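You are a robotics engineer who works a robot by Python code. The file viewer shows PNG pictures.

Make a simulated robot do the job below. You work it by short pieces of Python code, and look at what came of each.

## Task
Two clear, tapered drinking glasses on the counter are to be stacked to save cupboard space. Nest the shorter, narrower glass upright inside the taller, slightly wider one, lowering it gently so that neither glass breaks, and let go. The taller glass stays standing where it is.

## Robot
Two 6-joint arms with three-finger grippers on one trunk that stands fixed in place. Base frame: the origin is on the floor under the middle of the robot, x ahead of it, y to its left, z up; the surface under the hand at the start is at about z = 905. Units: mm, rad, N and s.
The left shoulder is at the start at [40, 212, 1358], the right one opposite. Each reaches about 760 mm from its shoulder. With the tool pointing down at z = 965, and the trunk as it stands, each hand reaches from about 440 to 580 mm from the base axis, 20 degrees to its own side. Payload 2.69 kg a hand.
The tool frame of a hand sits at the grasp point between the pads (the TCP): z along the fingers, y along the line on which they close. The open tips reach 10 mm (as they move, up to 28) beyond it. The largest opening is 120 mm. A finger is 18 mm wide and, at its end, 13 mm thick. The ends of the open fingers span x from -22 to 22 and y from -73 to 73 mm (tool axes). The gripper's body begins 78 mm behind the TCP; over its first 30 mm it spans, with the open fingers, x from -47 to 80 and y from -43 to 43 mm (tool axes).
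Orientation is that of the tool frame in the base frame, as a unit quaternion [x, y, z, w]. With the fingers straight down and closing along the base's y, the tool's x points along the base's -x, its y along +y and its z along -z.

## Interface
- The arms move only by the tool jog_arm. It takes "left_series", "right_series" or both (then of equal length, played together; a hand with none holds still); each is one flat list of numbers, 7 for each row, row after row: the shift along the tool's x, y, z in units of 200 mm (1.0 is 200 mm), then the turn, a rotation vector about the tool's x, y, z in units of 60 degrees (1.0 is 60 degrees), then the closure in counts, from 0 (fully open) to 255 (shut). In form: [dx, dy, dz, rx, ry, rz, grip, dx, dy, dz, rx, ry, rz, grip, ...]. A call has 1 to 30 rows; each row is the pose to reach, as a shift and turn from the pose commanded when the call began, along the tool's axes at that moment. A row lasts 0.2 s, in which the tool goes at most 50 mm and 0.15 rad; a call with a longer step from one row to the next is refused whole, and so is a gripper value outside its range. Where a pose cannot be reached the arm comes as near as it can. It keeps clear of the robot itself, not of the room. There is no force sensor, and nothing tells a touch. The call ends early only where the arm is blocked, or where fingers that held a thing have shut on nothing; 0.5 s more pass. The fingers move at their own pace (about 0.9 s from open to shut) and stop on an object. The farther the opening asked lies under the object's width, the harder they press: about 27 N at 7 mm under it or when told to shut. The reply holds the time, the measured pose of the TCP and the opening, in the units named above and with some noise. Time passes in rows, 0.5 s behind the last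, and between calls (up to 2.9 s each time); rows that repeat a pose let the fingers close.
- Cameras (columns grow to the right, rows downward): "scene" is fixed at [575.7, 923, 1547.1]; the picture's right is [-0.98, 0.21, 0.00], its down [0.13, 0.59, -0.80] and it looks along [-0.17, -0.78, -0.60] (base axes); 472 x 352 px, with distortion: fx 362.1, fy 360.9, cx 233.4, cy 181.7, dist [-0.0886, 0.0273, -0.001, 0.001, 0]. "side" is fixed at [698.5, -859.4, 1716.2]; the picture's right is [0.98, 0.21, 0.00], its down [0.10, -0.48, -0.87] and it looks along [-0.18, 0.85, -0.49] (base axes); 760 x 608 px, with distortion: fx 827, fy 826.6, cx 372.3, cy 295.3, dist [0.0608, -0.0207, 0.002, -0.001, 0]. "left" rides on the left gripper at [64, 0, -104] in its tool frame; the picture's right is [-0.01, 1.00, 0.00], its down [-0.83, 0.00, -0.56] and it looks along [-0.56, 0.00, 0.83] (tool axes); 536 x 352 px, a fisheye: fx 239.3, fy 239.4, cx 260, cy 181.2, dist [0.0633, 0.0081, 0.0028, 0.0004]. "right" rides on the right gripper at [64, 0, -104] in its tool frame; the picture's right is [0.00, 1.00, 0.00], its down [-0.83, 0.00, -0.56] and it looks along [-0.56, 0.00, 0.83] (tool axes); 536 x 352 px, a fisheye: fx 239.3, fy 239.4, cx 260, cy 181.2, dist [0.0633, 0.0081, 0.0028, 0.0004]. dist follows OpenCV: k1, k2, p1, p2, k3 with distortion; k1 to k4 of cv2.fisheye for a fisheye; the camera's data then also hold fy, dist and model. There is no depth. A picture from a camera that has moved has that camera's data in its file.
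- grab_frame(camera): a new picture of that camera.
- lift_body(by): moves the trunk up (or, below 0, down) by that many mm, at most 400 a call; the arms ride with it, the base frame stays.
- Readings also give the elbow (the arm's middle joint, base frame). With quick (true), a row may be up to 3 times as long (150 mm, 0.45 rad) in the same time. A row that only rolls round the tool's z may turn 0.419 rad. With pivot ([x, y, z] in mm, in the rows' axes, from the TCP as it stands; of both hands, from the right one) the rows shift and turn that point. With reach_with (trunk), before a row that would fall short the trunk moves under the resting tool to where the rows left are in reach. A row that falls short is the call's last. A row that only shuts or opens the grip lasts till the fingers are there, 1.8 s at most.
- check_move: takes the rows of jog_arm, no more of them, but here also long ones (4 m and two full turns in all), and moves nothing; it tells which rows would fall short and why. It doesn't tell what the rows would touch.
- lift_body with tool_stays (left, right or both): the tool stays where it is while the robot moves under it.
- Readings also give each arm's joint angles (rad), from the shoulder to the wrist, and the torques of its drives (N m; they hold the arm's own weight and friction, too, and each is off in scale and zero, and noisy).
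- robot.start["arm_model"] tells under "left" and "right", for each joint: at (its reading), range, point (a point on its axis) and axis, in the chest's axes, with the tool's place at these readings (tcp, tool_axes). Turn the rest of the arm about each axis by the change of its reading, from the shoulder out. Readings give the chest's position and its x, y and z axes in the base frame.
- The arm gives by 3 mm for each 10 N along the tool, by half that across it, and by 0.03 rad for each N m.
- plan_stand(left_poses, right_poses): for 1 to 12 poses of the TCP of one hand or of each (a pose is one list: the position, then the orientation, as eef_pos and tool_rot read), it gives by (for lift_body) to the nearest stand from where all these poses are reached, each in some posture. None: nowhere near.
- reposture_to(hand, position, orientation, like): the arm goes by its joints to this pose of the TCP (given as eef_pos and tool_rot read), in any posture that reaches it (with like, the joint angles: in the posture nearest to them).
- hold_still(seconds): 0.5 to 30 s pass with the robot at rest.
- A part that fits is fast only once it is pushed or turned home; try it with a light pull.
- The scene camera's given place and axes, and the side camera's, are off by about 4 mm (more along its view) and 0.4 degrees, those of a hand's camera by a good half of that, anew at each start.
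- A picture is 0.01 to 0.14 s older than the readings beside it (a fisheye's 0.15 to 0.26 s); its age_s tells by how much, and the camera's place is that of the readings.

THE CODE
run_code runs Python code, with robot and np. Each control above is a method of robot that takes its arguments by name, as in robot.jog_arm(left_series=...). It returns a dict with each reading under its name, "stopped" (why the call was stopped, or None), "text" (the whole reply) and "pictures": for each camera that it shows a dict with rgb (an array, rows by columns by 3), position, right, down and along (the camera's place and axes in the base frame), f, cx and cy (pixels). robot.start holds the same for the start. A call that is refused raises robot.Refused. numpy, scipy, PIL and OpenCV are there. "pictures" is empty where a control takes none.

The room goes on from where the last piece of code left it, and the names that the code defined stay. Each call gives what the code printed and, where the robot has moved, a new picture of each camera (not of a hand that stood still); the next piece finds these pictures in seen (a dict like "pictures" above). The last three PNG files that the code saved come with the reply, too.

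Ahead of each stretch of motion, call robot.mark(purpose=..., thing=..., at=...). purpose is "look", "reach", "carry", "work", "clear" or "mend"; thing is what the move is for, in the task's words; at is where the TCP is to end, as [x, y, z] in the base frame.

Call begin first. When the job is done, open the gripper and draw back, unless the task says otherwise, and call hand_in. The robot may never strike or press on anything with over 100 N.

Request:
begin()

```text
The code runs in /workdir/runs/start0.
clock: 0.0
left_eef_pos: [325.4, 352.7, 1267.1]
left_tool_rot: [0.0, 1.0, 0.0, -0.001]
left_width: 119.9
left_joint angles: [-0.173, 2.475, 0.0, 1.97, 2.386, -1.093, 0.272]
left_joint torques: [6.94, 8.2, 0.46, -3.97, -0.02, -0.03, 0.03]
left_elbow: [109.0, 392.6, 1580.2]
right_eef_pos: [551.6, -211.4, 1137.1]
right_tool_rot: [0.001, 1.0, 0.0, -0.001]
right_width: 119.9
right_joint angles: [1.21, 0.0, 0.0, 0.799, 0.0, -2.011, 0.0]
right_joint torques: [15.63, -0.6, -0.8, 6.43, -0.19, 0.26, 0.22]
right_elbow: [325.4, -215.1, 1277.3]
trunk travel left (down, up): [-485.0, 13.0]
chest position: [0.7, -0.9, 1357.5]
chest axes: [[1.0, 0.0, -0.0002], [0.0, 1.0, -0.0001], [0.0002, 0.0001, 1.0]]
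at 0 s; pictures: scene, right, left, side
```

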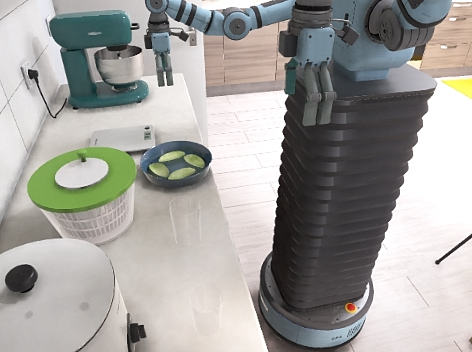

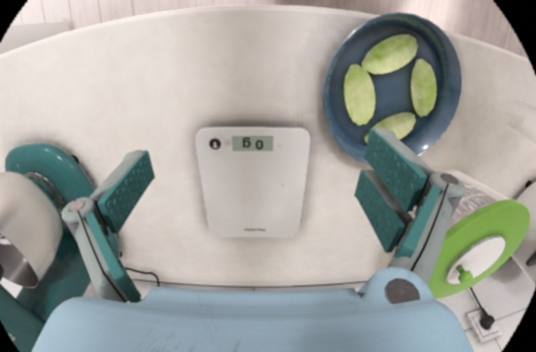

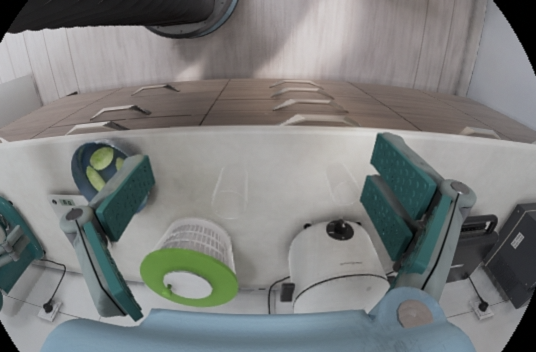

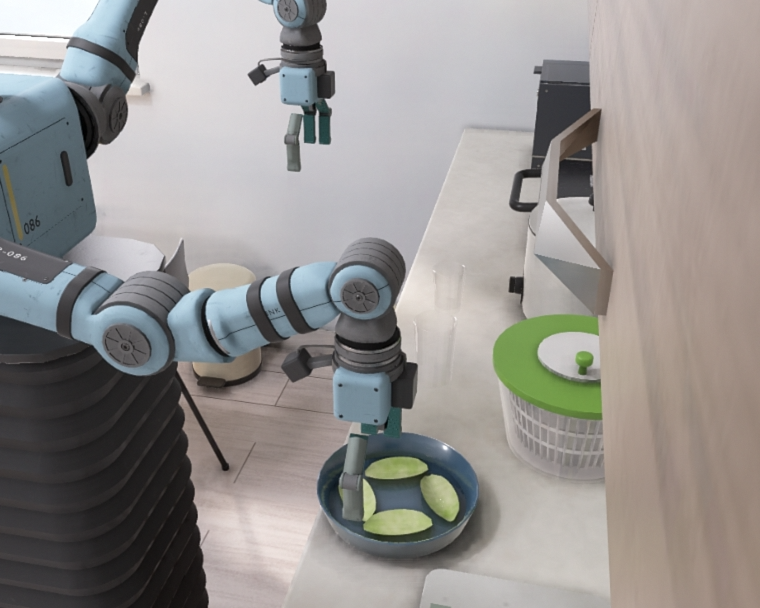

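```python
import cv2, json
from PIL import Image
S=robot.start
print(S.keys())
print({k:v for k,v in S.items() if k not in('pictures','text')})
for c,p in S['pictures'].items():
    print(c,{k:(v if k!='rgb' else v.shape) for k,v in p.items()})
def crop(img,box,s,name,enh=True):
    x0,y0,x1,y1=box
    a=np.asarray(img)[y0:y1,x0:x1].astype(np.float32)
    a=cv2.resize(a,None,fx=s,fy=s,interpolation=cv2.INTER_CUBIC)
    if enh:
        lo,hi=np.percentile(a,[2,99.8]); a=(a-lo)/(hi-lo)*255
    a=np.clip(a,0,255).astype(np.uint8)
    Image.fromarray(a).save(name); return a
crop(S['pictures']['scene']['rgb'],(150,185,250,350),6,'a.png')
crop(S['pictures']['side']['rgb'],(400,250,490,410),6,'b.png')
crop(S['pictures']['left']['rgb'],(200,150,370,230),6,'c.png')
```

```text
dict_keys(['stopped', 'text', 'clock', 'left_eef_pos', 'left_tool_rot', 'left_width', 'left_joint angles', 'left_joint torques', 'left_elbow', 'right_eef_pos', 'right_tool_rot', 'right_width', 'right_joint angles', 'right_joint torques', 'right_elbow', 'trunk travel left (down, up)', 'chest position', 'chest axes', 'pictures', 'arm_model'])
{'stopped': None, 'clock': 0.0, 'left_eef_pos': [325.4, 352.7, 1267.1], 'left_tool_rot': [0.0, 1.0, 0.0, -0.001], 'left_width': 119.9, 'left_joint angles': [-0.173, 2.475, 0.0, 1.97, 2.386, -1.093, 0.272], 'left_joint torques': [6.94, 8.2, 0.46, -3.97, -0.02, -0.03, 0.03], 'left_elbow': [109.0, 392.6, 1580.2], 'right_eef_pos': [551.6, -211.4, 1137.1], 'right_tool_rot': [0.001, 1.0, 0.0, -0.001], 'right_width': 119.9, 'right_joint angles': [1.21, 0.0, 0.0, 0.799, 0.0, -2.011, 0.0], 'right_joint torques': [15.63, -0.6, -0.8, 6.43, -0.19, 0.26, 0.22], 'right_elbow': [325.4, -215.1, 1277.3], 'trunk travel left (down, up)': [-485.0, 13.0], 'chest position': [0.7, -0.9, 1357.5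], 'chest axes': [[1.0, 0.0, -0.0002], [0.0, 1.0, -0.0001], [0.0002, 0.0001, 1.0]], 'arm_model': {'left': {'at': [-0.17366, 2.47505, 0.0, 1.97013, 2.38639, -1.09258, 0.27297], 'range': [[-1.15192, 2.96706], [-0.40143, 2.56563], [0.0, 0.0], [0.03491, 2.51327], [-2.86234, 2.86234], [-2.00713, 2.00713], [-3.00197, 3.00197]], 'point': [[39.7, 147.2, 0.1], [39.7, 211.9, 0.1], [51.7, 266.2, 68.2], [106.8, 393.1, 222.3], [186.2, 390.5, 205.1], [325.1, 351.5, 130.3], [325.1, 351.5, 75.3]], 'axis': [[0.0, -1.0, -0.0001], [0.985, 0.0, -0.1725], [0.0, 0.0, 0.0], [-0.1067, 0.786, -0.6089], [-0.8548, 0.2403, 0.46], [-0.2704, -0.9627, 0.0004], [0.0, 0.0005, 1.0]], 'slides': [False, False, False, False, False, False, False], 'tcp': [325.1, 351.4, -90.1], 'tool_axes': [[-1.0, 0.0008, 0.0], [0.0008, 1.0, -0.0005], [0.0, -0.0005, -1.0]]}, 'right': {'at': [1.20986, 0.0, 0.0, 0.79988, 0.0, -2.0101, 0.0], 'range': [[-1.15192, 2.96706], [-0.40143, 2.56563], [0.0, 0.0], [0.03491, 2.51327], [-2.86234, 2.86234], [-2.00713, 2.00713], [-3.00197, 3.00197]], 'point': [[39.7, -147.6, 0.1], [39.7, -212.2, 0.1], [122.0, -212.2, -31.0], [323.8, -212.2, -77.5], [404.8, -212.2, -70.0], [551.8, -212.2, -1.0], [551.8, -212.2, -56.0]], 'axis': [[0.0, -1.0, -0.0001], [-0.353, 0.0001, -0.9356], [0.0, 0.0, 0.0], [0.0, -1.0, -0.0001], [0.9051, -0.0001, 0.4251], [0.0, -1.0, -0.0001], [-0.0001, 0.0001, -1.0]], 'slides': [False, False, False, False, False, False, False], 'tcp': [551.8, -212.2, -221.4], 'tool_axes': [[-1.0, 0.0001, 0.0001], [0.0001, 1.0, 0.0001], [-0.0001, 0.0001, -1.0]]}}}
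scene {'position': array([ 575.7,  923. , 1547.1]), 'right': array([-0.9775,  0.2108,  0.    ]), 'down': array([ 0.1266,  0.5871, -0.7996]), 'along': array([-0.1685, -0.7816, -0.6006]), 'f': 362.1, 'cx': 233.4, 'cy': 181.7, 'fy': 360.9, 'dist': array([-0.0886,  0.0273, -0.001 ,  0.001 ,  0.    ]), 'model': 'radial', 'age_s': 0.02, 'rgb': (352, 472, 3)}
right {'position': array([ 489. , -213.3, 1240.5]), 'right': array([-4.9e-03,  1.0e+00,  4.0e-04]), 'down': array([0.8313, 0.0038, 0.5558]), 'along': array([ 0.5558,  0.0031, -0.8313]), 'f': 239.3, 'cx': 260.0, 'cy': 181.2, 'fy': 239.4, 'dist': array([0.0633, 0.0081, 0.0028, 0.0004]), 'model': 'fisheye', 'age_s': 0.209, 'rgb': (352, 536, 3)}
left {'position': array([ 261.2,  351.2, 1371.7]), 'right': array([ 0.0048,  1.    , -0.0012]), 'down': array([ 0.8313, -0.0033,  0.5558]), 'along': array([ 0.5558, -0.0037, -0.8313]), 'f': 239.3, 'cx': 260.0, 'cy': 181.2, 'fy': 239.4, 'dist': array([0.0633, 0.0081, 0.0028, 0.0004]), 'model': 'fisheye', 'age_s': 0.162, 'rgb': (352, 536, 3)}
side {'position': array([ 698.5, -859.4, 1716.2]), 'right': array([0.9776, 0.2106, 0.    ]), 'down': array([ 0.1027, -0.4766, -0.8731]), 'along': array([-0.1838,  0.8535, -0.4876]), 'f': 827.0, 'cx': 372.3, 'cy': 295.3, 'fy': 826.6, 'dist': array([ 0.0608, -0.0207,  0.002 , -0.001 ,  0.    ]), 'model': 'radial', 'age_s': 0.033, 'rgb': (608, 760, 3)}
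at 0 s; pictures: a.png, b.png, c.png
```

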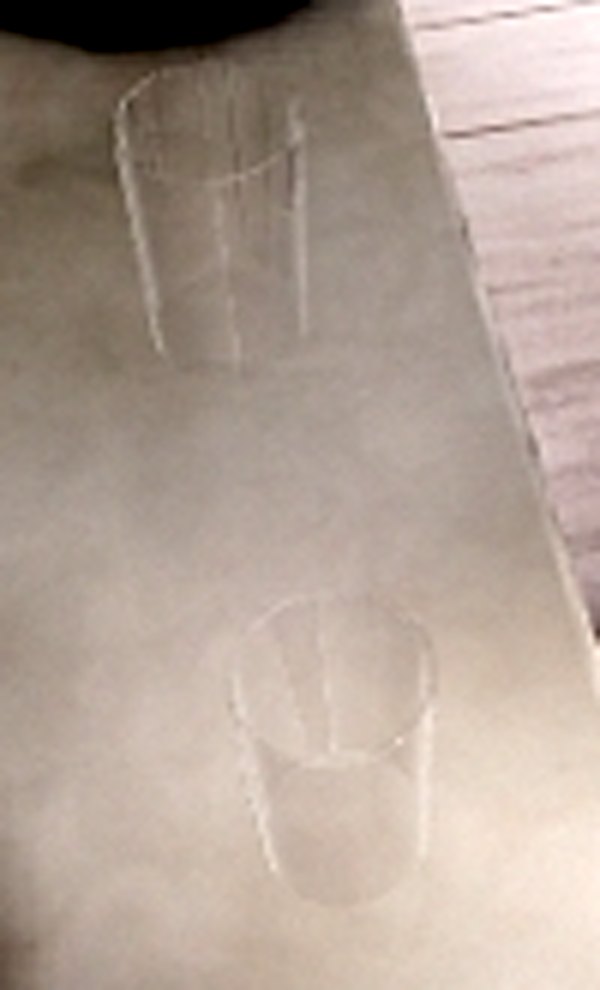

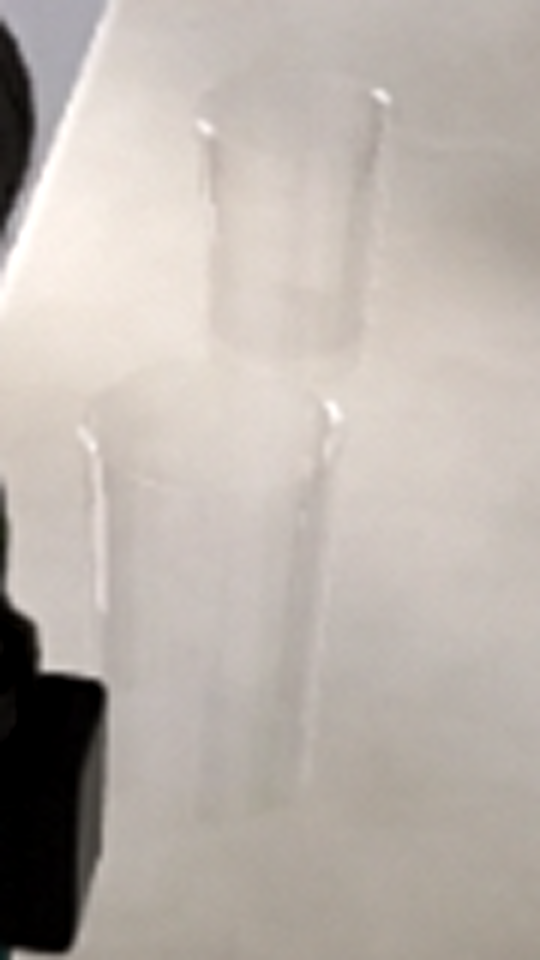

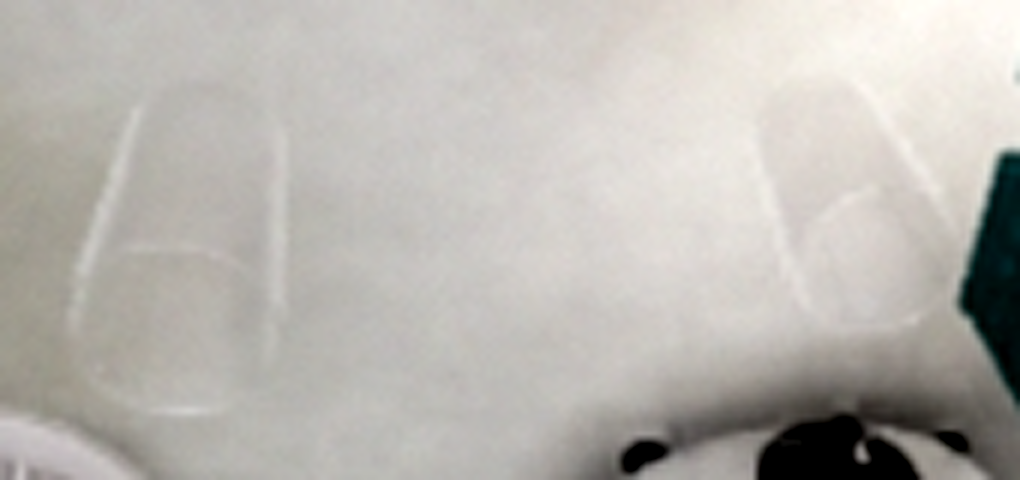

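```python
def avg(cam,n=12):
    fr=[]
    for i in range(n):
        r=robot.grab_frame(camera=cam); p=r['pictures'][cam]; fr.append(p['rgb'].astype(np.float32))
    q=dict(p); q['rgb']=np.mean(fr,0); q['sd']=np.std(fr,0).mean(); q['r']={k:v for k,v in r.items() if k!='pictures'}
    return q
A={c:avg(c) for c in('scene','side','left')}
print([A[c]['sd'] for c in A]); print(A['left']['r'])
def proj(p,X):
    X=np.atleast_2d(X).astype(float)
    R=np.array([p['right'],p['down'],p['along']],float)
    Xc=(X-np.array(p['position']))@R.T
    K=np.array([[p['f'],0,p['cx']],[0,p['fy'],p['cy']],[0,0,1]])
    if p['model']=='fisheye':
        r=np.hypot(Xc[:,0],Xc[:,1]); th=np.arctan2(r,Xc[:,2]); k=p['dist']
        td=th*(1+k[0]*th**2+k[1]*th**4+k[2]*th**6+k[3]*th**8)
        s=td/np.maximum(r,1e-9)
        return np.c_[Xc[:,0]*s*p['f']+p['cx'],Xc[:,1]*s*p['fy']+p['cy']]
    return cv2.projectPoints(Xc.reshape(-1,1,3),np.zeros(3),np.zeros(3),K,np.array(p['dist']))[0].reshape(-1,2)
def ray(p,uv):
    uv=np.atleast_2d(uv).astype(float).reshape(-1,1,2)
    K=np.array([[p['f'],0,p['cx']],[0,p['fy'],p['cy']],[0,0,1]])
    n=(cv2.fisheye.undistortPoints(uv,K,np.array(p['dist'])) if p['model']=='fisheye' else cv2.undistortPoints(uv,K,np.array(p['dist']))).reshape(-1,2)
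    d=np.c_[n,np.ones(len(n))]@np.array([p['right'],p['down'],p['along']],float)
    return d/np.linalg.norm(d,axis=1,keepdims=True)
def onz(p,uv,z):
    d=ray(p,uv);o=np.array(p['position']); return o+d*((z-o[2])/d[:,2])[:,None]
def tri(obs):
    M=np.zeros((3,3));b=np.zeros(3)
    for p,uv in obs:
        d=ray(p,uv)[0];P=np.eye(3)-np.outer(d,d);M+=P;b+=P@np.array(p['position'])
    X=np.linalg.solve(M,b)
    return X,[np.round(proj(p,X)[0]-uv,1) for p,uv in obs]
def hp(img,box,s,name,sig=6,gain=9):
    x0,y0,x1,y1=box
    g=np.asarray(img).astype(np.float32).mean(2)
    h=g-cv2.medianBlur(g.astype(np.uint8),sig*4+1).astype(np.float32) if False else g-cv2.GaussianBlur(g,(0,0),sig)
    a=cv2.resize(h[y0:y1,x0:x1],None,fx=s,fy=s,interpolation=cv2.INTER_CUBIC)
    a=np.clip(a*gain+128,0,255).astype(np.uint8)
    a=np.dstack([a]*3).copy()
    if name: Image.fromarray(a).save(name)
    return a
hp(A['scene']['rgb'],(150,185,250,350),6,'a.png')
hp(A['side']['rgb'],(400,250,490,410),6,'b.png')
hp(A['left']['rgb'],(200,150,370,230),6,'c.png');
```

```text
[np.float32(0.75340825), np.float32(0.7294747), np.float32(7.737873)]
{'stopped': None, 'text': 'taken', 'taken': ''}
at 0 s; pictures: a.png, b.png, c.png
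```

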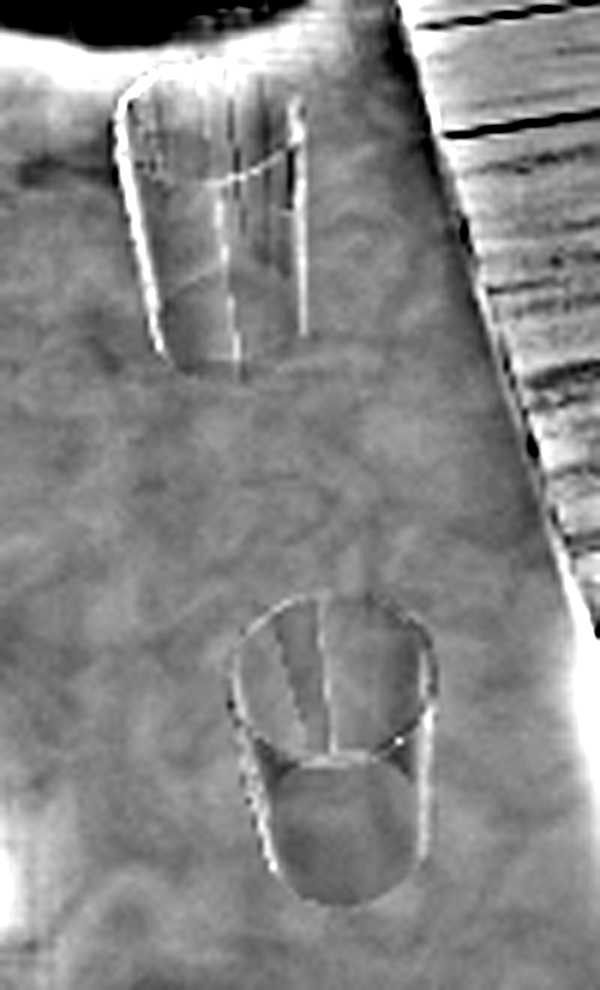

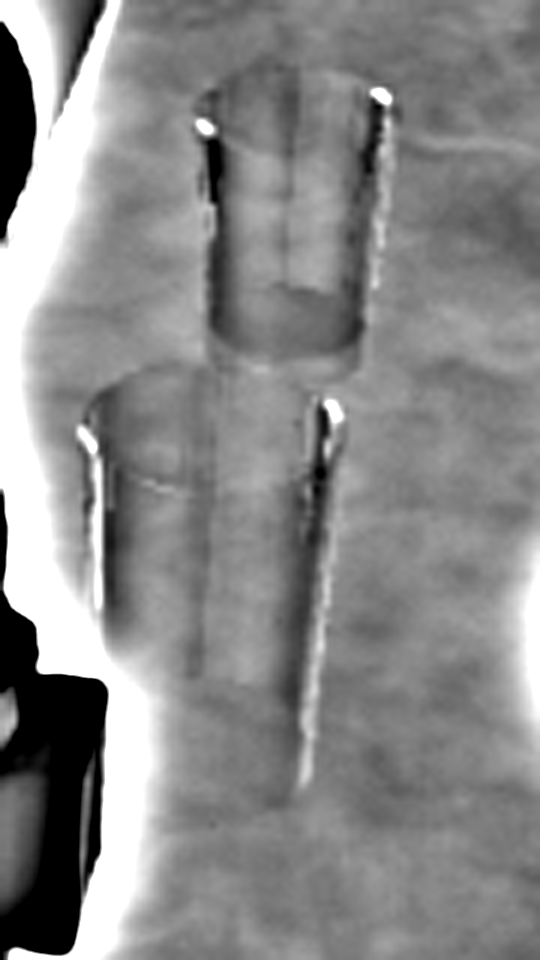

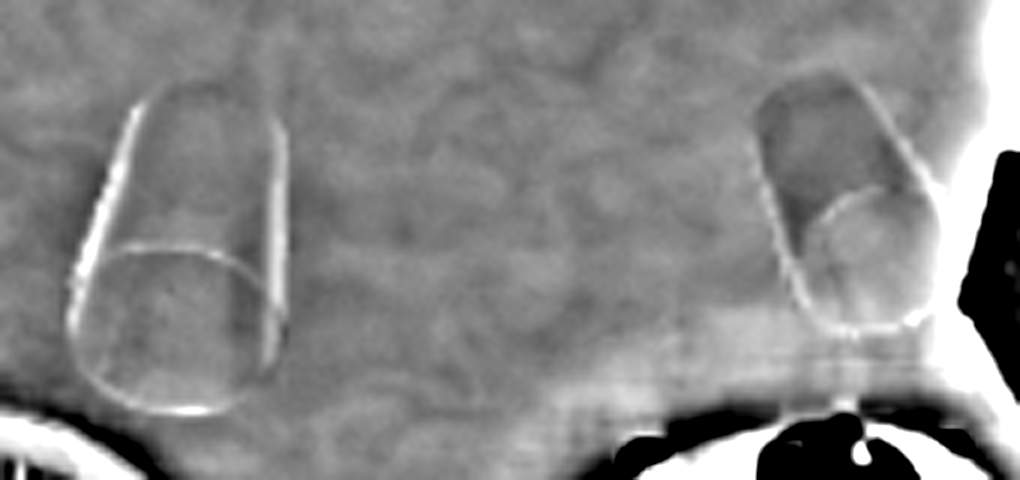

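```python
from scipy.optimize import least_squares
BOX={'scene':(150,185,250,350),'side':(400,250,490,410),'left':(200,150,370,230)}
def un(c,pts,s=6,box=None):
    b=box or BOX[c]; return (np.array(pts,float)+.5)/s-.5+np.array(b[:2])
T=np.linspace(0,2*np.pi,361)
def circ(x,y,z,r): return np.c_[x+r*np.cos(T),y+r*np.sin(T),np.full_like(T,z)]
def cdist(p,C,uv):
    P=proj(p,C); a=P[:-1];b=P[1:];ab=b-a
    t=np.clip(((uv[:,None]-a)*ab).sum(2)/(ab**2).sum(1),0,1)
    d=np.linalg.norm(uv[:,None]-(a+t[...,None]*ab),axis=2).min(1)
    sg=np.array([1 if cv2.pointPolygonTest(P.astype(np.float32),(float(u),float(v)),False)<0 else -1 for u,v in uv])
    return d*sg
def fitc(obs,x0):
    f=lambda q:np.concatenate([cdist(p,circ(*q),uv) for p,uv in obs])
    r=least_squares(f,x0); return r.x.round(1),r.fun.round(1)
sm={'scene':[(233,680),(250,630),(290,601),(330,594),(380,603),(420,635),(436,680),(425,718),(400,742),(370,757),(330,764),(290,757),(255,735)],
'side':[(195,112),(393,108),(290,65),(205,127),(381,96)],
'left':[(805,250),(830,207),(880,188),(915,320),(860,331),(815,310)]}
tl={'scene':[(118,120),(130,92),(160,70),(298,110),(298,140),(260,167),(215,181),(170,178)],
'side':[(80,425),(345,425),(100,395),(180,365),(170,488),(130,476)],
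'left':[(72,330),(120,251),(170,245),(220,256),(260,280),(282,320),(265,375),(230,405),(185,412),(130,403),(90,375)]}
for g in (sm,tl):
    X,e=tri([(A[c],un(c,g[c]).mean(0)) for c in g]);print(X,e)
    print(fitc([(A[c],un(c,g[c])) for c in g],[*X,35]))
smb={'scene':[(275,875),(300,897),(340,906),(385,895),(415,870)],'side':[(210,345),(240,375),(290,386),(340,375),(360,350)],'left':[(757,115),(780,85),(815,72),(850,80)]}
tlb={'scene':[(163,355),(190,374),(230,378),(270,367),(303,338)],'side':[(300,795),(260,825)],'left':[(145,105),(175,83),(210,78),(250,92),(275,120)]}
for g,x in ((smb,[440,600,905,28]),(tlb,[480,280,905,32])):
    X,e=tri([(A[c],un(c,g[c]).mean(0)) for c in g]);print(X,e)
    print(fitc([(A[c],un(c,g[c])) for c in g],[X[0],X[1],905,x[3]]))
```

```text
[545.20213669 526.0621012  995.08728826] [array([-2.5, -4. ]), array([-0.9,  4.2]), array([ 5.3, -0.1])]
(array([544.1, 531.6, 994.9,  31.2]), array([-1.2, -0.5, -0.3, -0.6, -0.7, -0.6,  0.2,  0.6,  0.2, -0.1, -0.3,
       -0.6, -0.9, -1.2,  1.9,  1.7, -2.1,  1.6,  1.7,  2.4,  0.9, -1.2,
       -0.3,  0.7]))
[ 549.33025644  295.13820923 1017.64555524] [array([ 2.1, -2.2]), array([4.3, 1.3]), array([ 1.4, -1.3])]
(array([ 552.5,  293. , 1020. ,   34.8]), array([-0.3, -0.4, -0.5, -0.7,  1.2,  1. ,  1.3,  1.2, -0.6,  2.5, -0.1,
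        1. , -1.8, -1.8,  1. ,  1.6,  0.6, -0.1, -0.5, -1.5, -2.5, -1.2,
       -0.8,  0.3,  0.9]))
[544.63012571 534.85705548 890.36786528] [array([ 0.6, -2.9]), array([-2.2,  5.5]), array([4.4, 3.4])]
(array([544.7, 531. , 910.2,  26.9]), array([-0.2,  0.2,  0.3,  0.5,  0.7, -2.6, -2.2, -1.4, -1. ,  0.2,  2.2,
        2.1,  1. , -1. ]))
[559.33411974 295.54377169 886.17521361] [array([-1.8,  0.5]), array([-11.3,   4.3]), array([2.8, 6.5])]
(array([553. , 291.8, 908.4,  31.4]), array([ 0.4,  0.6,  0.4,  0.3,  0.3, -0. , -0.8,  0.2,  0.4,  0.3, -0.4,
       -1.4]))
at 0 s; pictures: none, as the robot has not moved
```

```python
for c in ('scene','side'): A[c]=avg(c,40)
B2={'scene_s':(182,278,228,342),'scene_t':(162,188,208,254),'side_s':(425,254,473,320),'side_t':(405,304,465,396)}
ims=[hp(A[k.split('_')[0]]['rgb'],b,14,None,sig=4,gain=10) for k,b in B2.items()]
def hcat(l):
    H=max(i.shape[0] for i in l); return np.hstack([np.pad(i,((0,H-i.shape[0]),(0,0),(0,0))) for i in l])
Image.fromarray(hcat(ims[:2])).save('a.png')
g=A['side']['rgb'].mean(2).copy(); 
m=g<170; m=cv2.dilate(m.astype(np.uint8),np.ones((5,5),np.uint8))
w=(1-m).astype(np.float32)
bg=cv2.GaussianBlur(g*w,(0,0),5)/np.maximum(cv2.GaussianBlur(w,(0,0),5),1e-3)
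h=(g-bg)*w
def show(h,b,s,gain):
    a=cv2.resize(h[b[1]:b[3],b[0]:b[2]],None,fx=s,fy=s,interpolation=cv2.INTER_CUBIC);return np.dstack([np.clip(a*gain+128,0,255).astype(np.uint8)]*3).copy()
Image.fromarray(hcat([show(h,B2['side_s'],10,14),show(h,B2['side_t'],10,14)])).save('b.png')
a=crop(A['side']['rgb'],(240,20,350,180),6,'c.png',False); b=crop(A['scene']['rgb'],(270,10,360,135),7,'c.png',False)
Image.fromarray(hcat([a,b])).save('c.png')
```

```text
at 0 s; pictures: a.png, b.png, c.png
```

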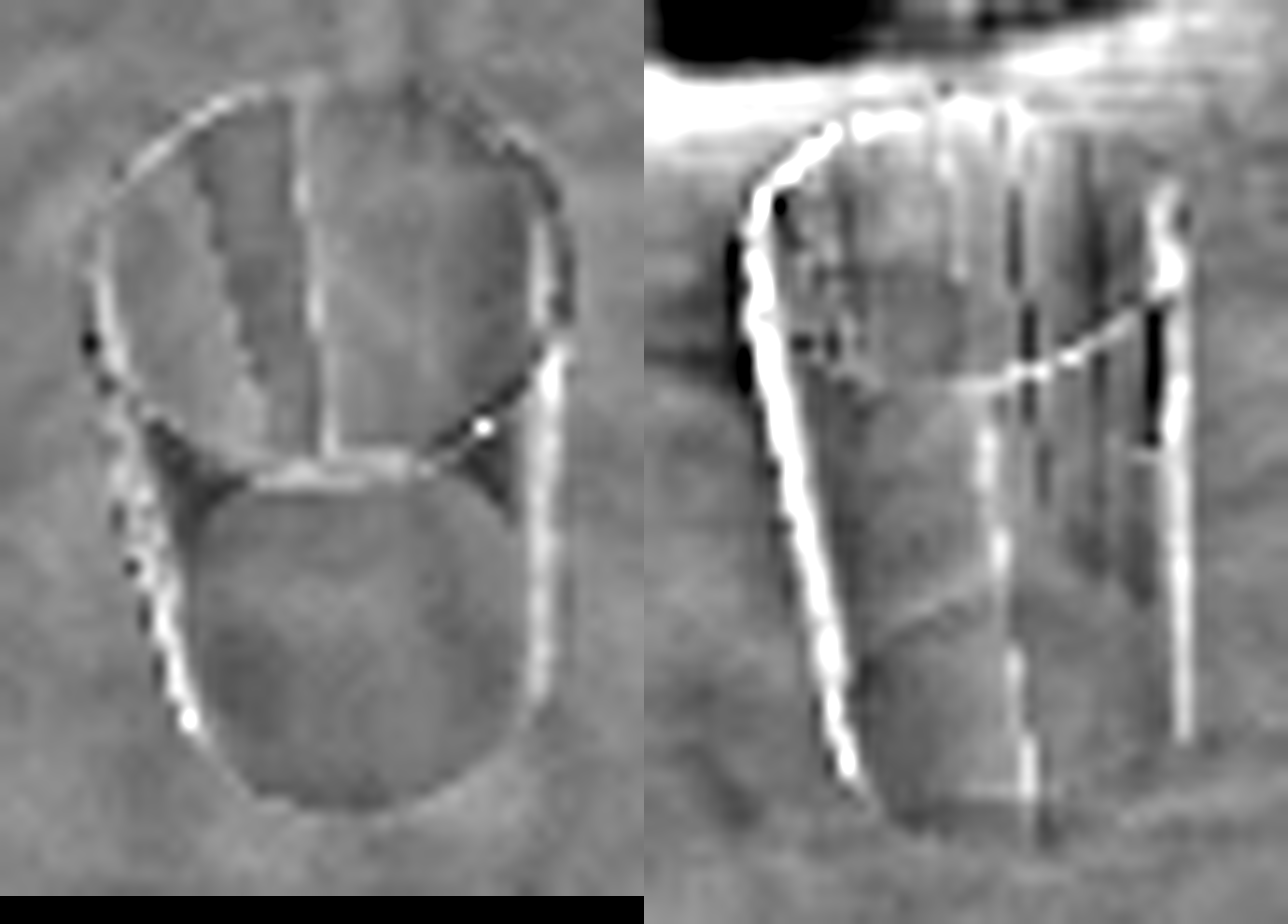

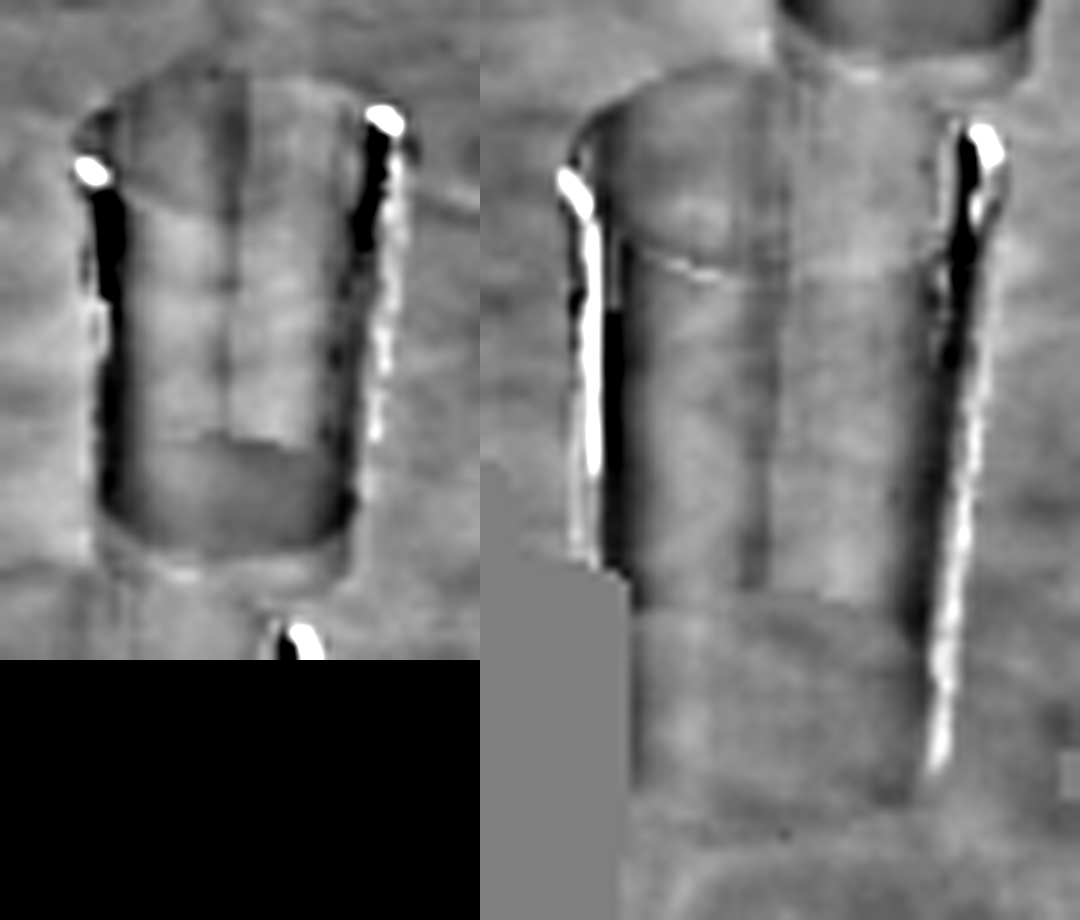

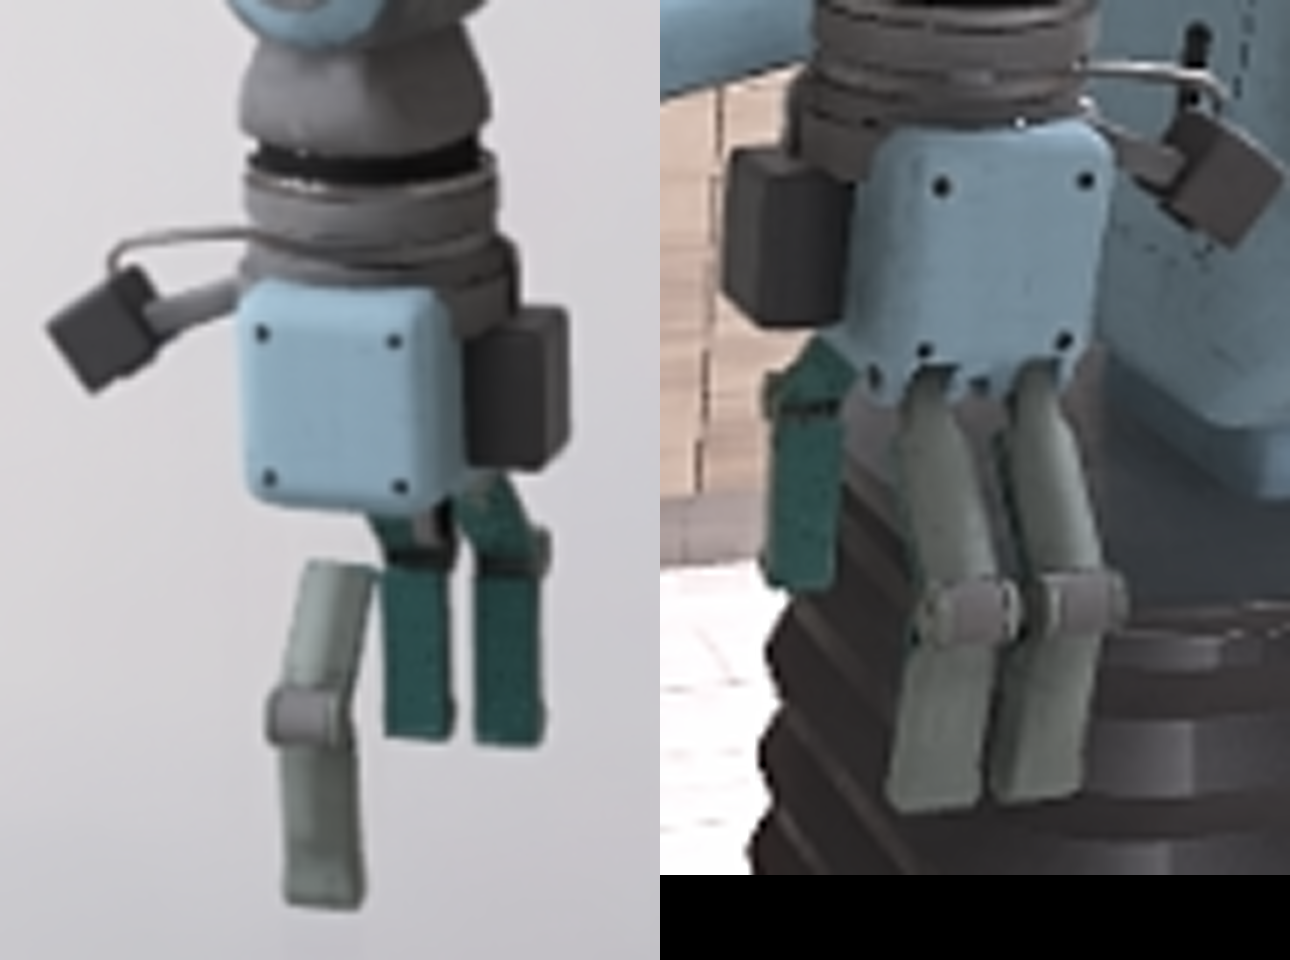

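```python
from scipy.spatial.transform import Rotation as Ro
def adj(p,e):
    q=dict(p); R=Ro.from_rotvec(e[3:]).as_matrix()
    q['position']=np.array(p['position'])+e[:3]
    for k in('right','down','along'): q[k]=R@np.array(p[k])
    return q
def U(k,pts,s,dx=0): 
    pts=np.array(pts,float)-[dx,0]; return un(None,pts,s,B2[k])
OBS=[ # cam, glass, feature, uv
('scene',0,'rim',U('scene_s',[(100,270),(108,215),(150,160),(215,108),(300,85),(440,100),(510,140),(555,205),(567,280),(548,360),(484,427),(420,460),(340,470),(200,450),(150,410),(113,350)],14)),
('scene',0,'bot',U('scene_s',[(205,748),(250,793),(300,812),(360,817),(430,805),(490,768),(528,722)],14)),
('scene',0,'wall',U('scene_s',[(113,450),(150,620),(178,720),(567,380),(560,540),(552,680)],14)),
('scene',1,'rim',U('scene_t',[(755,240),(765,195),(790,168),(830,137),(890,120),(965,108),(1163,205),(1170,265),(1120,328),(1072,356),(1030,372),(970,385),(860,378)],14,644)),
('scene',1,'bot',U('scene_t',[(870,805),(910,833),(980,843),(1050,840),(1188,745)],14,644)),
('scene',1,'wall',U('scene_t',[(745,320),(780,490),(815,660),(838,770),(1192,380),(1194,560),(1195,720)],14,644)),
('scene',1,'floor',U('scene_t',[(875,640),(920,615),(975,592),(980,797),(1030,797)],14,644)),
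('side',0,'rim',U('side_s',[(78,145),(92,172),(385,120),(412,150),(210,65),(130,95),(300,78),(200,220),(150,205)],10)),
('side',0,'wall',U('side_s',[(82,280),(95,480),(407,250),(385,430),(358,540)],10)),
('side',0,'floor',U('side_s',[(230,440),(290,450),(230,556),(140,540),(310,545),(103,500),(350,510)],10)),
('side',0,'bot',U('side_s',[(125,582),(320,593),(348,570)],10)),
('side',1,'rim',U('side_t',[(563,172),(575,195),(595,120),(660,80),(730,65),(985,145),(1003,180),(700,273),(650,255),(850,278),(925,258)],10,480)),
('side',1,'wall',U('side_t',[(568,310),(572,540),(998,280),(980,450),(960,660),(948,760)],10,480)),
('side',1,'floor',U('side_t',[(760,590),(850,603),(910,635)],10,480)),
('side',1,'bot',U('side_t',[(780,843),(720,838),(900,808),(940,772)],10,480)),
('left',0,'rim',un('left',sm['left'])),('left',1,'rim',un('left',tl['left'])),
('left',0,'bot',un('left',smb['left'])),('left',1,'bot',un('left',tlb['left'])),
]
def hulld(p,g,z0,uv):
    P=np.vstack([proj(p,circ(g[0],g[1],z0+g[2]*t,g[4]+(g[3]-g[4])*t)) for t in (0,1)])
    from scipy.spatial import ConvexHull
    H=ConvexHull(P).equations
    return (uv@H[:,:2].T+H[:,2]).max(1)
def res(q,OBS,cams,verbose=False):
    G=[q[0:6],q[6:12]]; z0=q[12]; out=[[(z0-905)/2]]
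    C={}
    for i,c in enumerate(cams):
        e=q[13+6*i:19+6*i]; k=1 if c in('scene','side') else .55
        C[c]=adj(A[c],e*np.array([4,4,4,.007,.007,.007])*k); out.append(e)
    for c,gi,f,uv in OBS:
        g=G[gi];p=C[c]
        if f=='rim': d=cdist(p,circ(g[0],g[1],z0+g[2]-.5,g[3]-1),uv)
        if f=='bot': d=cdist(p,circ(g[0],g[1],z0,g[4]),uv)
        if f=='floor': d=cdist(p,circ(g[0],g[1],z0+g[5],g[4]+(g[3]-g[4])*g[5]/g[2]-2.2),uv)
        if f=='wall': d=hulld(p,g,z0,uv)
        if verbose: print(c,gi,f,d.round(1))
        out.append(d/.5)
    return np.concatenate(out)
cams=['scene','side','left']
q0=np.r_[544,531,90,32,27,9,552,293,115,36,31,9,905,np.zeros(18)]
r=least_squares(res,q0,args=(OBS,cams),loss='soft_l1'); Q=r.x
res(Q,OBS,cams,True)
sd=np.sqrt(np.diag(np.linalg.inv(r.jac.T@r.jac)))
np.set_printoptions(suppress=True,linewidth=150)
print(Q[:13].round(1));print(sd[:13].round(1));print(Q[13:].reshape(3,6).round(2))
```

```text
scene 0 rim [-0.5  0.1 -0.   0.3  0.  -0.   0.1  0.  -0.1  0.3  0.1 -0.1 -0.7 -0.2
 -0.5 -0.7]
scene 0 bot [ 0.   0.3  0.2  0.1  0.2  0.1 -0. ]
scene 0 wall [ 0.4  0.7  0.7 -0.1  0.1  0.4]
scene 1 rim [-0.6  0.2  0.2  0.4 -0.1 -0.2 -0.9 -0.1 -0.  -0.   0.   0.2  0.3]
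scene 1 bot [-0.1 -0.1 -0.7 -0.6  0. ]
scene 1 wall [0.3 0.3 0.4 0.5 0.3 0.3 0.2]
scene 1 floor [-0.6 -1.3 -1.2 -0.6 -0.5]
side 0 rim [ 0.3  0.3 -0.4  0.6  0.7 -0.5  0.   0.4  0.1]
side 0 wall [-0.1 -0.7  0.8  0.8 -0.5]
side 0 floor [-0.6 -0.5 -0.5 -0.  -0.4 -0.3 -0.5]
side 0 bot [-0.1 -0.  -0.3]
side 1 rim [ 0.8  0.2 -0.2  0.1  0.1 -0.4  0.2 -0.  -0.1 -0.4 -0.5]
side 1 wall [0.1 0.5 0.1 0.1 0.4 0.3]
side 1 floor [-0.   0.2  0.2]
side 1 bot [ 0.2  0.2 -0.2  0. ]
left 0 rim [-0.5  0.7  0.   0.4  0.1 -0.6]
left 1 rim [-0.7  0.2 -0.2 -0.2  0.2 -0.  -0.8 -0.  -0.2  0.2  0.1]
left 0 bot [ 0.1  0.3 -0.1 -1. ]
left 1 bot [-0.5 -0.   0.2 -0.  -0.4]
[542.4 527.2  86.9  31.6  26.3   9.7 550.8 289.7 111.5  36.   30.8   9.8 906.1]
[2.9 2.4 0.9 0.3 0.5 1.  2.7 2.4 0.8 0.3 0.5 1.1 2. ]
[[ 0.41  0.14 -0.83 -1.04 -0.09 -1.02]
 [ 0.45 -0.29 -0.83 -0.38  0.67  0.33]
 [-0.48  0.07  0.19  0.12  0.7   0.02]]
at 0 s; pictures: none, as the robot has not moved
```

```python
M=S['arm_model']['left']
def fk(q,cz=1357.5,full=False):
    R=np.eye(3);t=np.zeros(3);pts=[]
    for i in range(7):
        a=np.array(M['axis'][i]);p=np.array(M['point'][i]); pts.append(R@p+t)
        if i==2: continue
        Ri=Ro.from_rotvec(a/np.linalg.norm(a)*(q[i]-M['at'][i])).as_matrix()
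        t=t+R@(p-Ri@p);R=R@Ri
    o=np.array([0,0,cz])
    out=(R@np.array(M['tcp'])+t+o, R@np.array(M['tool_axes']).T)
    return out+(np.array(pts)+o,) if full else out
IDX=[0,1,3,4,5,6]; LO=np.array(M['range'])[IDX,0];HI=np.array(M['range'])[IDX,1]
def ik(P,R,cz,q0):
    def f(x):
        q=np.zeros(7);q[IDX]=x;p,r=fk(q,cz);return np.r_[p-P,200*Ro.from_matrix(r@R.T).as_rotvec()]
    s=least_squares(f,np.clip(np.array(q0)[IDX],LO+1e-3,HI-1e-3),bounds=(LO,HI));q=np.zeros(7);q[IDX]=s.x
    return q,np.linalg.norm(s.fun)
R0=np.diag([-1.,1,-1])
def ori(yaw,tilt): return Ro.from_euler('z',yaw,degrees=True).as_matrix()@Ro.from_euler('y',-tilt,degrees=True).as_matrix()@R0
def quat(R): return Ro.from_matrix(R).as_quat().tolist()
print(ori(30,30)[:,2])
print('small down',robot.plan_stand(left_poses=[[542,527,995]+quat(R0)])['text'])
print('tall down',robot.plan_stand(left_poses=[[551,286,1003]+quat(R0),[551,286,1125]+quat(R0)])['text'])
for t in (15,20,25,30): print(t,robot.plan_stand(left_poses=[[542,527,990]+quat(ori(32,t))])['text'])
qa=[1.2,.4,0,.5,0,-1.5,0]
for cz in (1270,1250,1230):
  print(cz)
  for P,y,t in (([500,500,1075],32,32),([542,527,990],32,32),([505,425,990],25,32),([505,425,1040],0,0),([505,425,993],0,0),([505,425,1120],0,0),([551,286,1120],0,0),([551,286,1000],0,0)):
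    q,e=ik(np.array(P),ori(y,t),cz,qa);print(P,q.round(2),round(e,1))
C={c:adj(A[c],Q[13+6*i:19+6*i]*np.array([4,4,4,.007,.007,.007])*(1 if i<2 else .55)) for i,c in enumerate(cams)}
print('edge',onz(C['scene'],[(216.5,185),(249.5,293),(268,351)],906).round(),onz(C['side'],[(464,129),(419,250),(284,606)],906).round())
print('cooker knob',tri([(C['scene'],(143,331)),(C['side'],(511,285))]))
print('spinner knob',tri([(C['scene'],(82,154)),(C['side'],(584,358))]), 'edge',onz(C['side'],[(493,358)],1040))
print('pan',onz(C['side'],[(318,490),(479,495),(398,545),(400,433)],950).round())
```

```text
[ 0.4330127  0.25      -0.8660254]
small down by: None
tall down by: None
15 by: None
20 by: None
25 by: -100.0
30 by: -200.0
1270
[500, 500, 1075] [ 0.73  0.74  0.    1.52  0.45 -1.75  0.39] 0.0
[542, 527, 990] [ 0.77  0.63  0.    1.08  0.33 -1.38  0.25] 0.0
[505, 425, 990] [ 0.51  0.57  0.    1.64  0.34 -1.63  0.4 ] 0.0
[505, 425, 1040] [ 1.15  0.46  0.    0.8   0.2  -1.99 -0.34] 0.0
[505, 425, 993] [ 1.07  0.45  0.    0.76  0.22 -1.87 -0.34] 0.0
[505, 425, 1120] [ 1.47  0.44  0.    0.5   0.05 -2.01 -0.42] 8.8
[551, 286, 1120] [ 1.47  0.15  0.    0.52  0.02 -2.01 -0.14] 4.9
[551, 286, 1000] [ 1.15  0.15  0.    0.7   0.06 -1.86 -0.12] 0.0
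1250
[500, 500, 1075] [ 0.78  0.74  0.    1.52  0.44 -1.8   0.38] 0.0
[542, 527, 990] [ 0.79  0.64  0.    1.12  0.33 -1.43  0.25] 0.0
[505, 425, 990] [ 0.55  0.58  0.    1.66  0.36 -1.69  0.4 ] 0.0
[505, 425, 1040] [ 1.57  0.43  0.    0.03 -0.   -1.66 -0.43] 14.2
[505, 425, 993] [ 1.1   0.46  0.    0.79  0.21 -1.92 -0.34] 0.0
[505, 425, 1120] [ 1.74  0.42  0.    0.03 -0.07 -1.79 -0.43] 9.0
[551, 286, 1120] [ 1.54  0.14  0.    0.46  0.01 -2.01 -0.14] 4.5
[551, 286, 1000] [ 1.18  0.15  0.    0.73  0.06 -1.91 -0.12] 0.0
1230
[500, 500, 1075] [ 0.84  0.74  0.    1.51  0.43 -1.85  0.36] 0.0
[542, 527, 990] [ 0.83  0.65  0.    1.14  0.33 -1.49  0.24] 0.0
[505, 425, 990] [ 0.59  0.59  0.    1.68  0.37 -1.75  0.4 ] 0.0
[505, 425, 1040] [ 1.62  0.43  0.    0.03 -0.02 -1.7  -0.43] 13.7
[505, 425, 993] [ 1.14  0.46  0.    0.8   0.2  -1.97 -0.34] 0.0
[505, 425, 1120] [ 1.62  0.43  0.    0.37 -0.02 -2.01 -0.43] 6.7
[551, 286, 1120] [ 1.6   0.14  0.    0.39 -0.   -2.01 -0.14] 3.1
[551, 286, 1000] [ 1.22  0.15  0.    0.74  0.06 -1.96 -0.12] 0.0
edge [[443.  87. 906.]
 [444. 475. 906.]
 [443. 608. 906.]] [[ 444. 1633.  906.]
 [ 447.  766.  906.]
 [ 448. -214.  906.]]
cooker knob (array([659.75225084, 549.87440641, 956.79253577]), [array([-0.1,  0. ]), array([0. , 0.1])])
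spinner knob (array([ 777.79808439,  124.2992253 , 1083.3180334 ]), [array([-0.1,  0. ]), array([-0.1,  0.1])]) edge [[ 654.13666985  164.47992712 1040.        ]]
pan [[ 449.  -62.  950.]
 [ 658.  -27.  950.]
 [ 570. -134.  950.]
 [ 533.   77.  950.]]
at 0 s; pictures: scene, side
```

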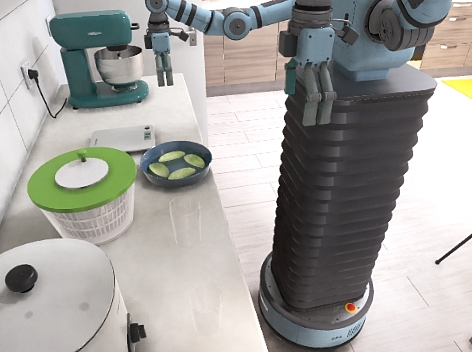

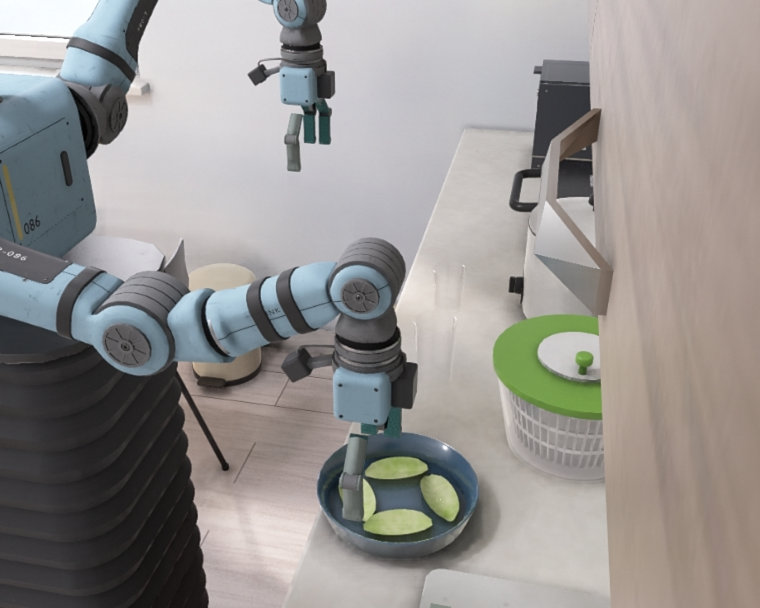

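```python
qa=[1.1,.3,0,.8,0.1,-1.8,0]
for xy,yw in (((551,286),8),((510,416),8),((505,416),8)):
  for t in (0,3):
    ok=[]
    for dz in range(-400,-150,5):
        q,e=ik(np.array([*xy,1300+dz]),ori(yw,t),1300,qa)
        if e<.05: ok.append((dz,q[3].round(2),q[5].round(2)))
    print(xy,t,[tuple(map(float,o)) for o in (ok[0],ok[2],ok[4],ok[-1])])
for cz in(1357,1330,1310,1290):
  for t in (30,35,40,45):
    q,e=ik(np.array([542,527,990]),ori(32,t),cz,qa);print(cz,t,q.round(2),round(e,1))
for t in (0,3):
  for zs in ((1003,),(1120,),(1003,1080),(1003,1100),(1003,1118)):
    print(t,zs,robot.plan_stand(left_poses=[[551,286,z]+quat(ori(8,t)) for z in zs])['text'])
AR=avg('right',10)
a=crop(AR['rgb'],(40,130,180,310),5,'a.png',False);b=crop(A['left']['rgb'],(345,120,490,300),5,'a.png',False)
Image.fromarray(hcat([a,b])).save('a.png')
crop(A['side']['rgb'],(325,410,410,530),8,'b.png',False);
```

```text
(551, 286) 0 [(-355.0, 0.34, -1.5), (-345.0, 0.44, -1.58), (-335.0, 0.51, -1.63), (-205.0, 0.73, -2.01)]
(551, 286) 3 [(-395.0, 0.29, -1.34), (-385.0, 0.44, -1.45), (-375.0, 0.53, -1.51), (-220.0, 0.89, -2.01)]
(510, 416) 0 [(-370.0, 0.33, -1.46), (-360.0, 0.44, -1.54), (-350.0, 0.52, -1.6), (-220.0, 0.79, -2.0)]
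(510, 416) 3 [(-400.0, 0.39, -1.38), (-390.0, 0.5, -1.46), (-380.0, 0.57, -1.52), (-230.0, 0.92, -2.0)]
(505, 416) 0 [(-385.0, 0.32, -1.43), (-375.0, 0.45, -1.52), (-365.0, 0.53, -1.58), (-235.0, 0.85, -2.0)]
(505, 416) 3 [(-400.0, 0.52, -1.45), (-390.0, 0.59, -1.51), (-380.0, 0.65, -1.56), (-240.0, 0.97, -2.0)]
1357 30 [ 0.76  0.56  0.    0.78  0.3  -1.1   0.19] 0.0
1357 35 [ 0.65  0.57  0.    0.92  0.3  -1.05  0.26] 0.0
1357 40 [ 0.57  0.57  0.    1.01  0.27 -0.98  0.32] 0.0
1357 45 [ 0.49  0.57  0.    1.08  0.23 -0.9   0.39] 0.0
1330 30 [ 0.76  0.58  0.    0.88  0.31 -1.2   0.21] 0.0
1330 35 [ 0.66  0.59  0.    1.01  0.31 -1.15  0.27] 0.0
1330 40 [ 0.57  0.6   0.    1.11  0.29 -1.08  0.34] 0.0
1330 45 [ 0.5   0.6   0.    1.18  0.25 -1.    0.4 ] 0.0
1310 30 [ 0.77  0.6   0.    0.94  0.32 -1.27  0.22] 0.0
1310 35 [ 0.67  0.61  0.    1.07  0.32 -1.22  0.28] 0.0
1310 40 [ 0.58  0.62  0.    1.16  0.3  -1.15  0.34] 0.0
1310 45 [ 0.51  0.62  0.    1.24  0.26 -1.06  0.4 ] 0.0
1290 30 [ 0.78  0.61  0.    0.99  0.32 -1.34  0.22] 0.0
1290 35 [ 0.68  0.63  0.    1.12  0.33 -1.28  0.29] 0.0
1290 40 [ 0.6   0.64  0.    1.21  0.31 -1.21  0.35] 0.0
1290 45 [ 0.52  0.64  0.    1.29  0.28 -1.13  0.41] 0.0
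0 (1003,) by: None
0 (1120,) by: None
0 (1003, 1080) by: None
0 (1003, 1100) by: None
0 (1003, 1118) by: None
3 (1003,) by: -100.0
3 (1120,) by: 0.0
3 (1003, 1080) by: None
3 (1003, 1100) by: None
3 (1003, 1118) by: None
at 0 s; pictures: scene, side, a.png, b.png
```

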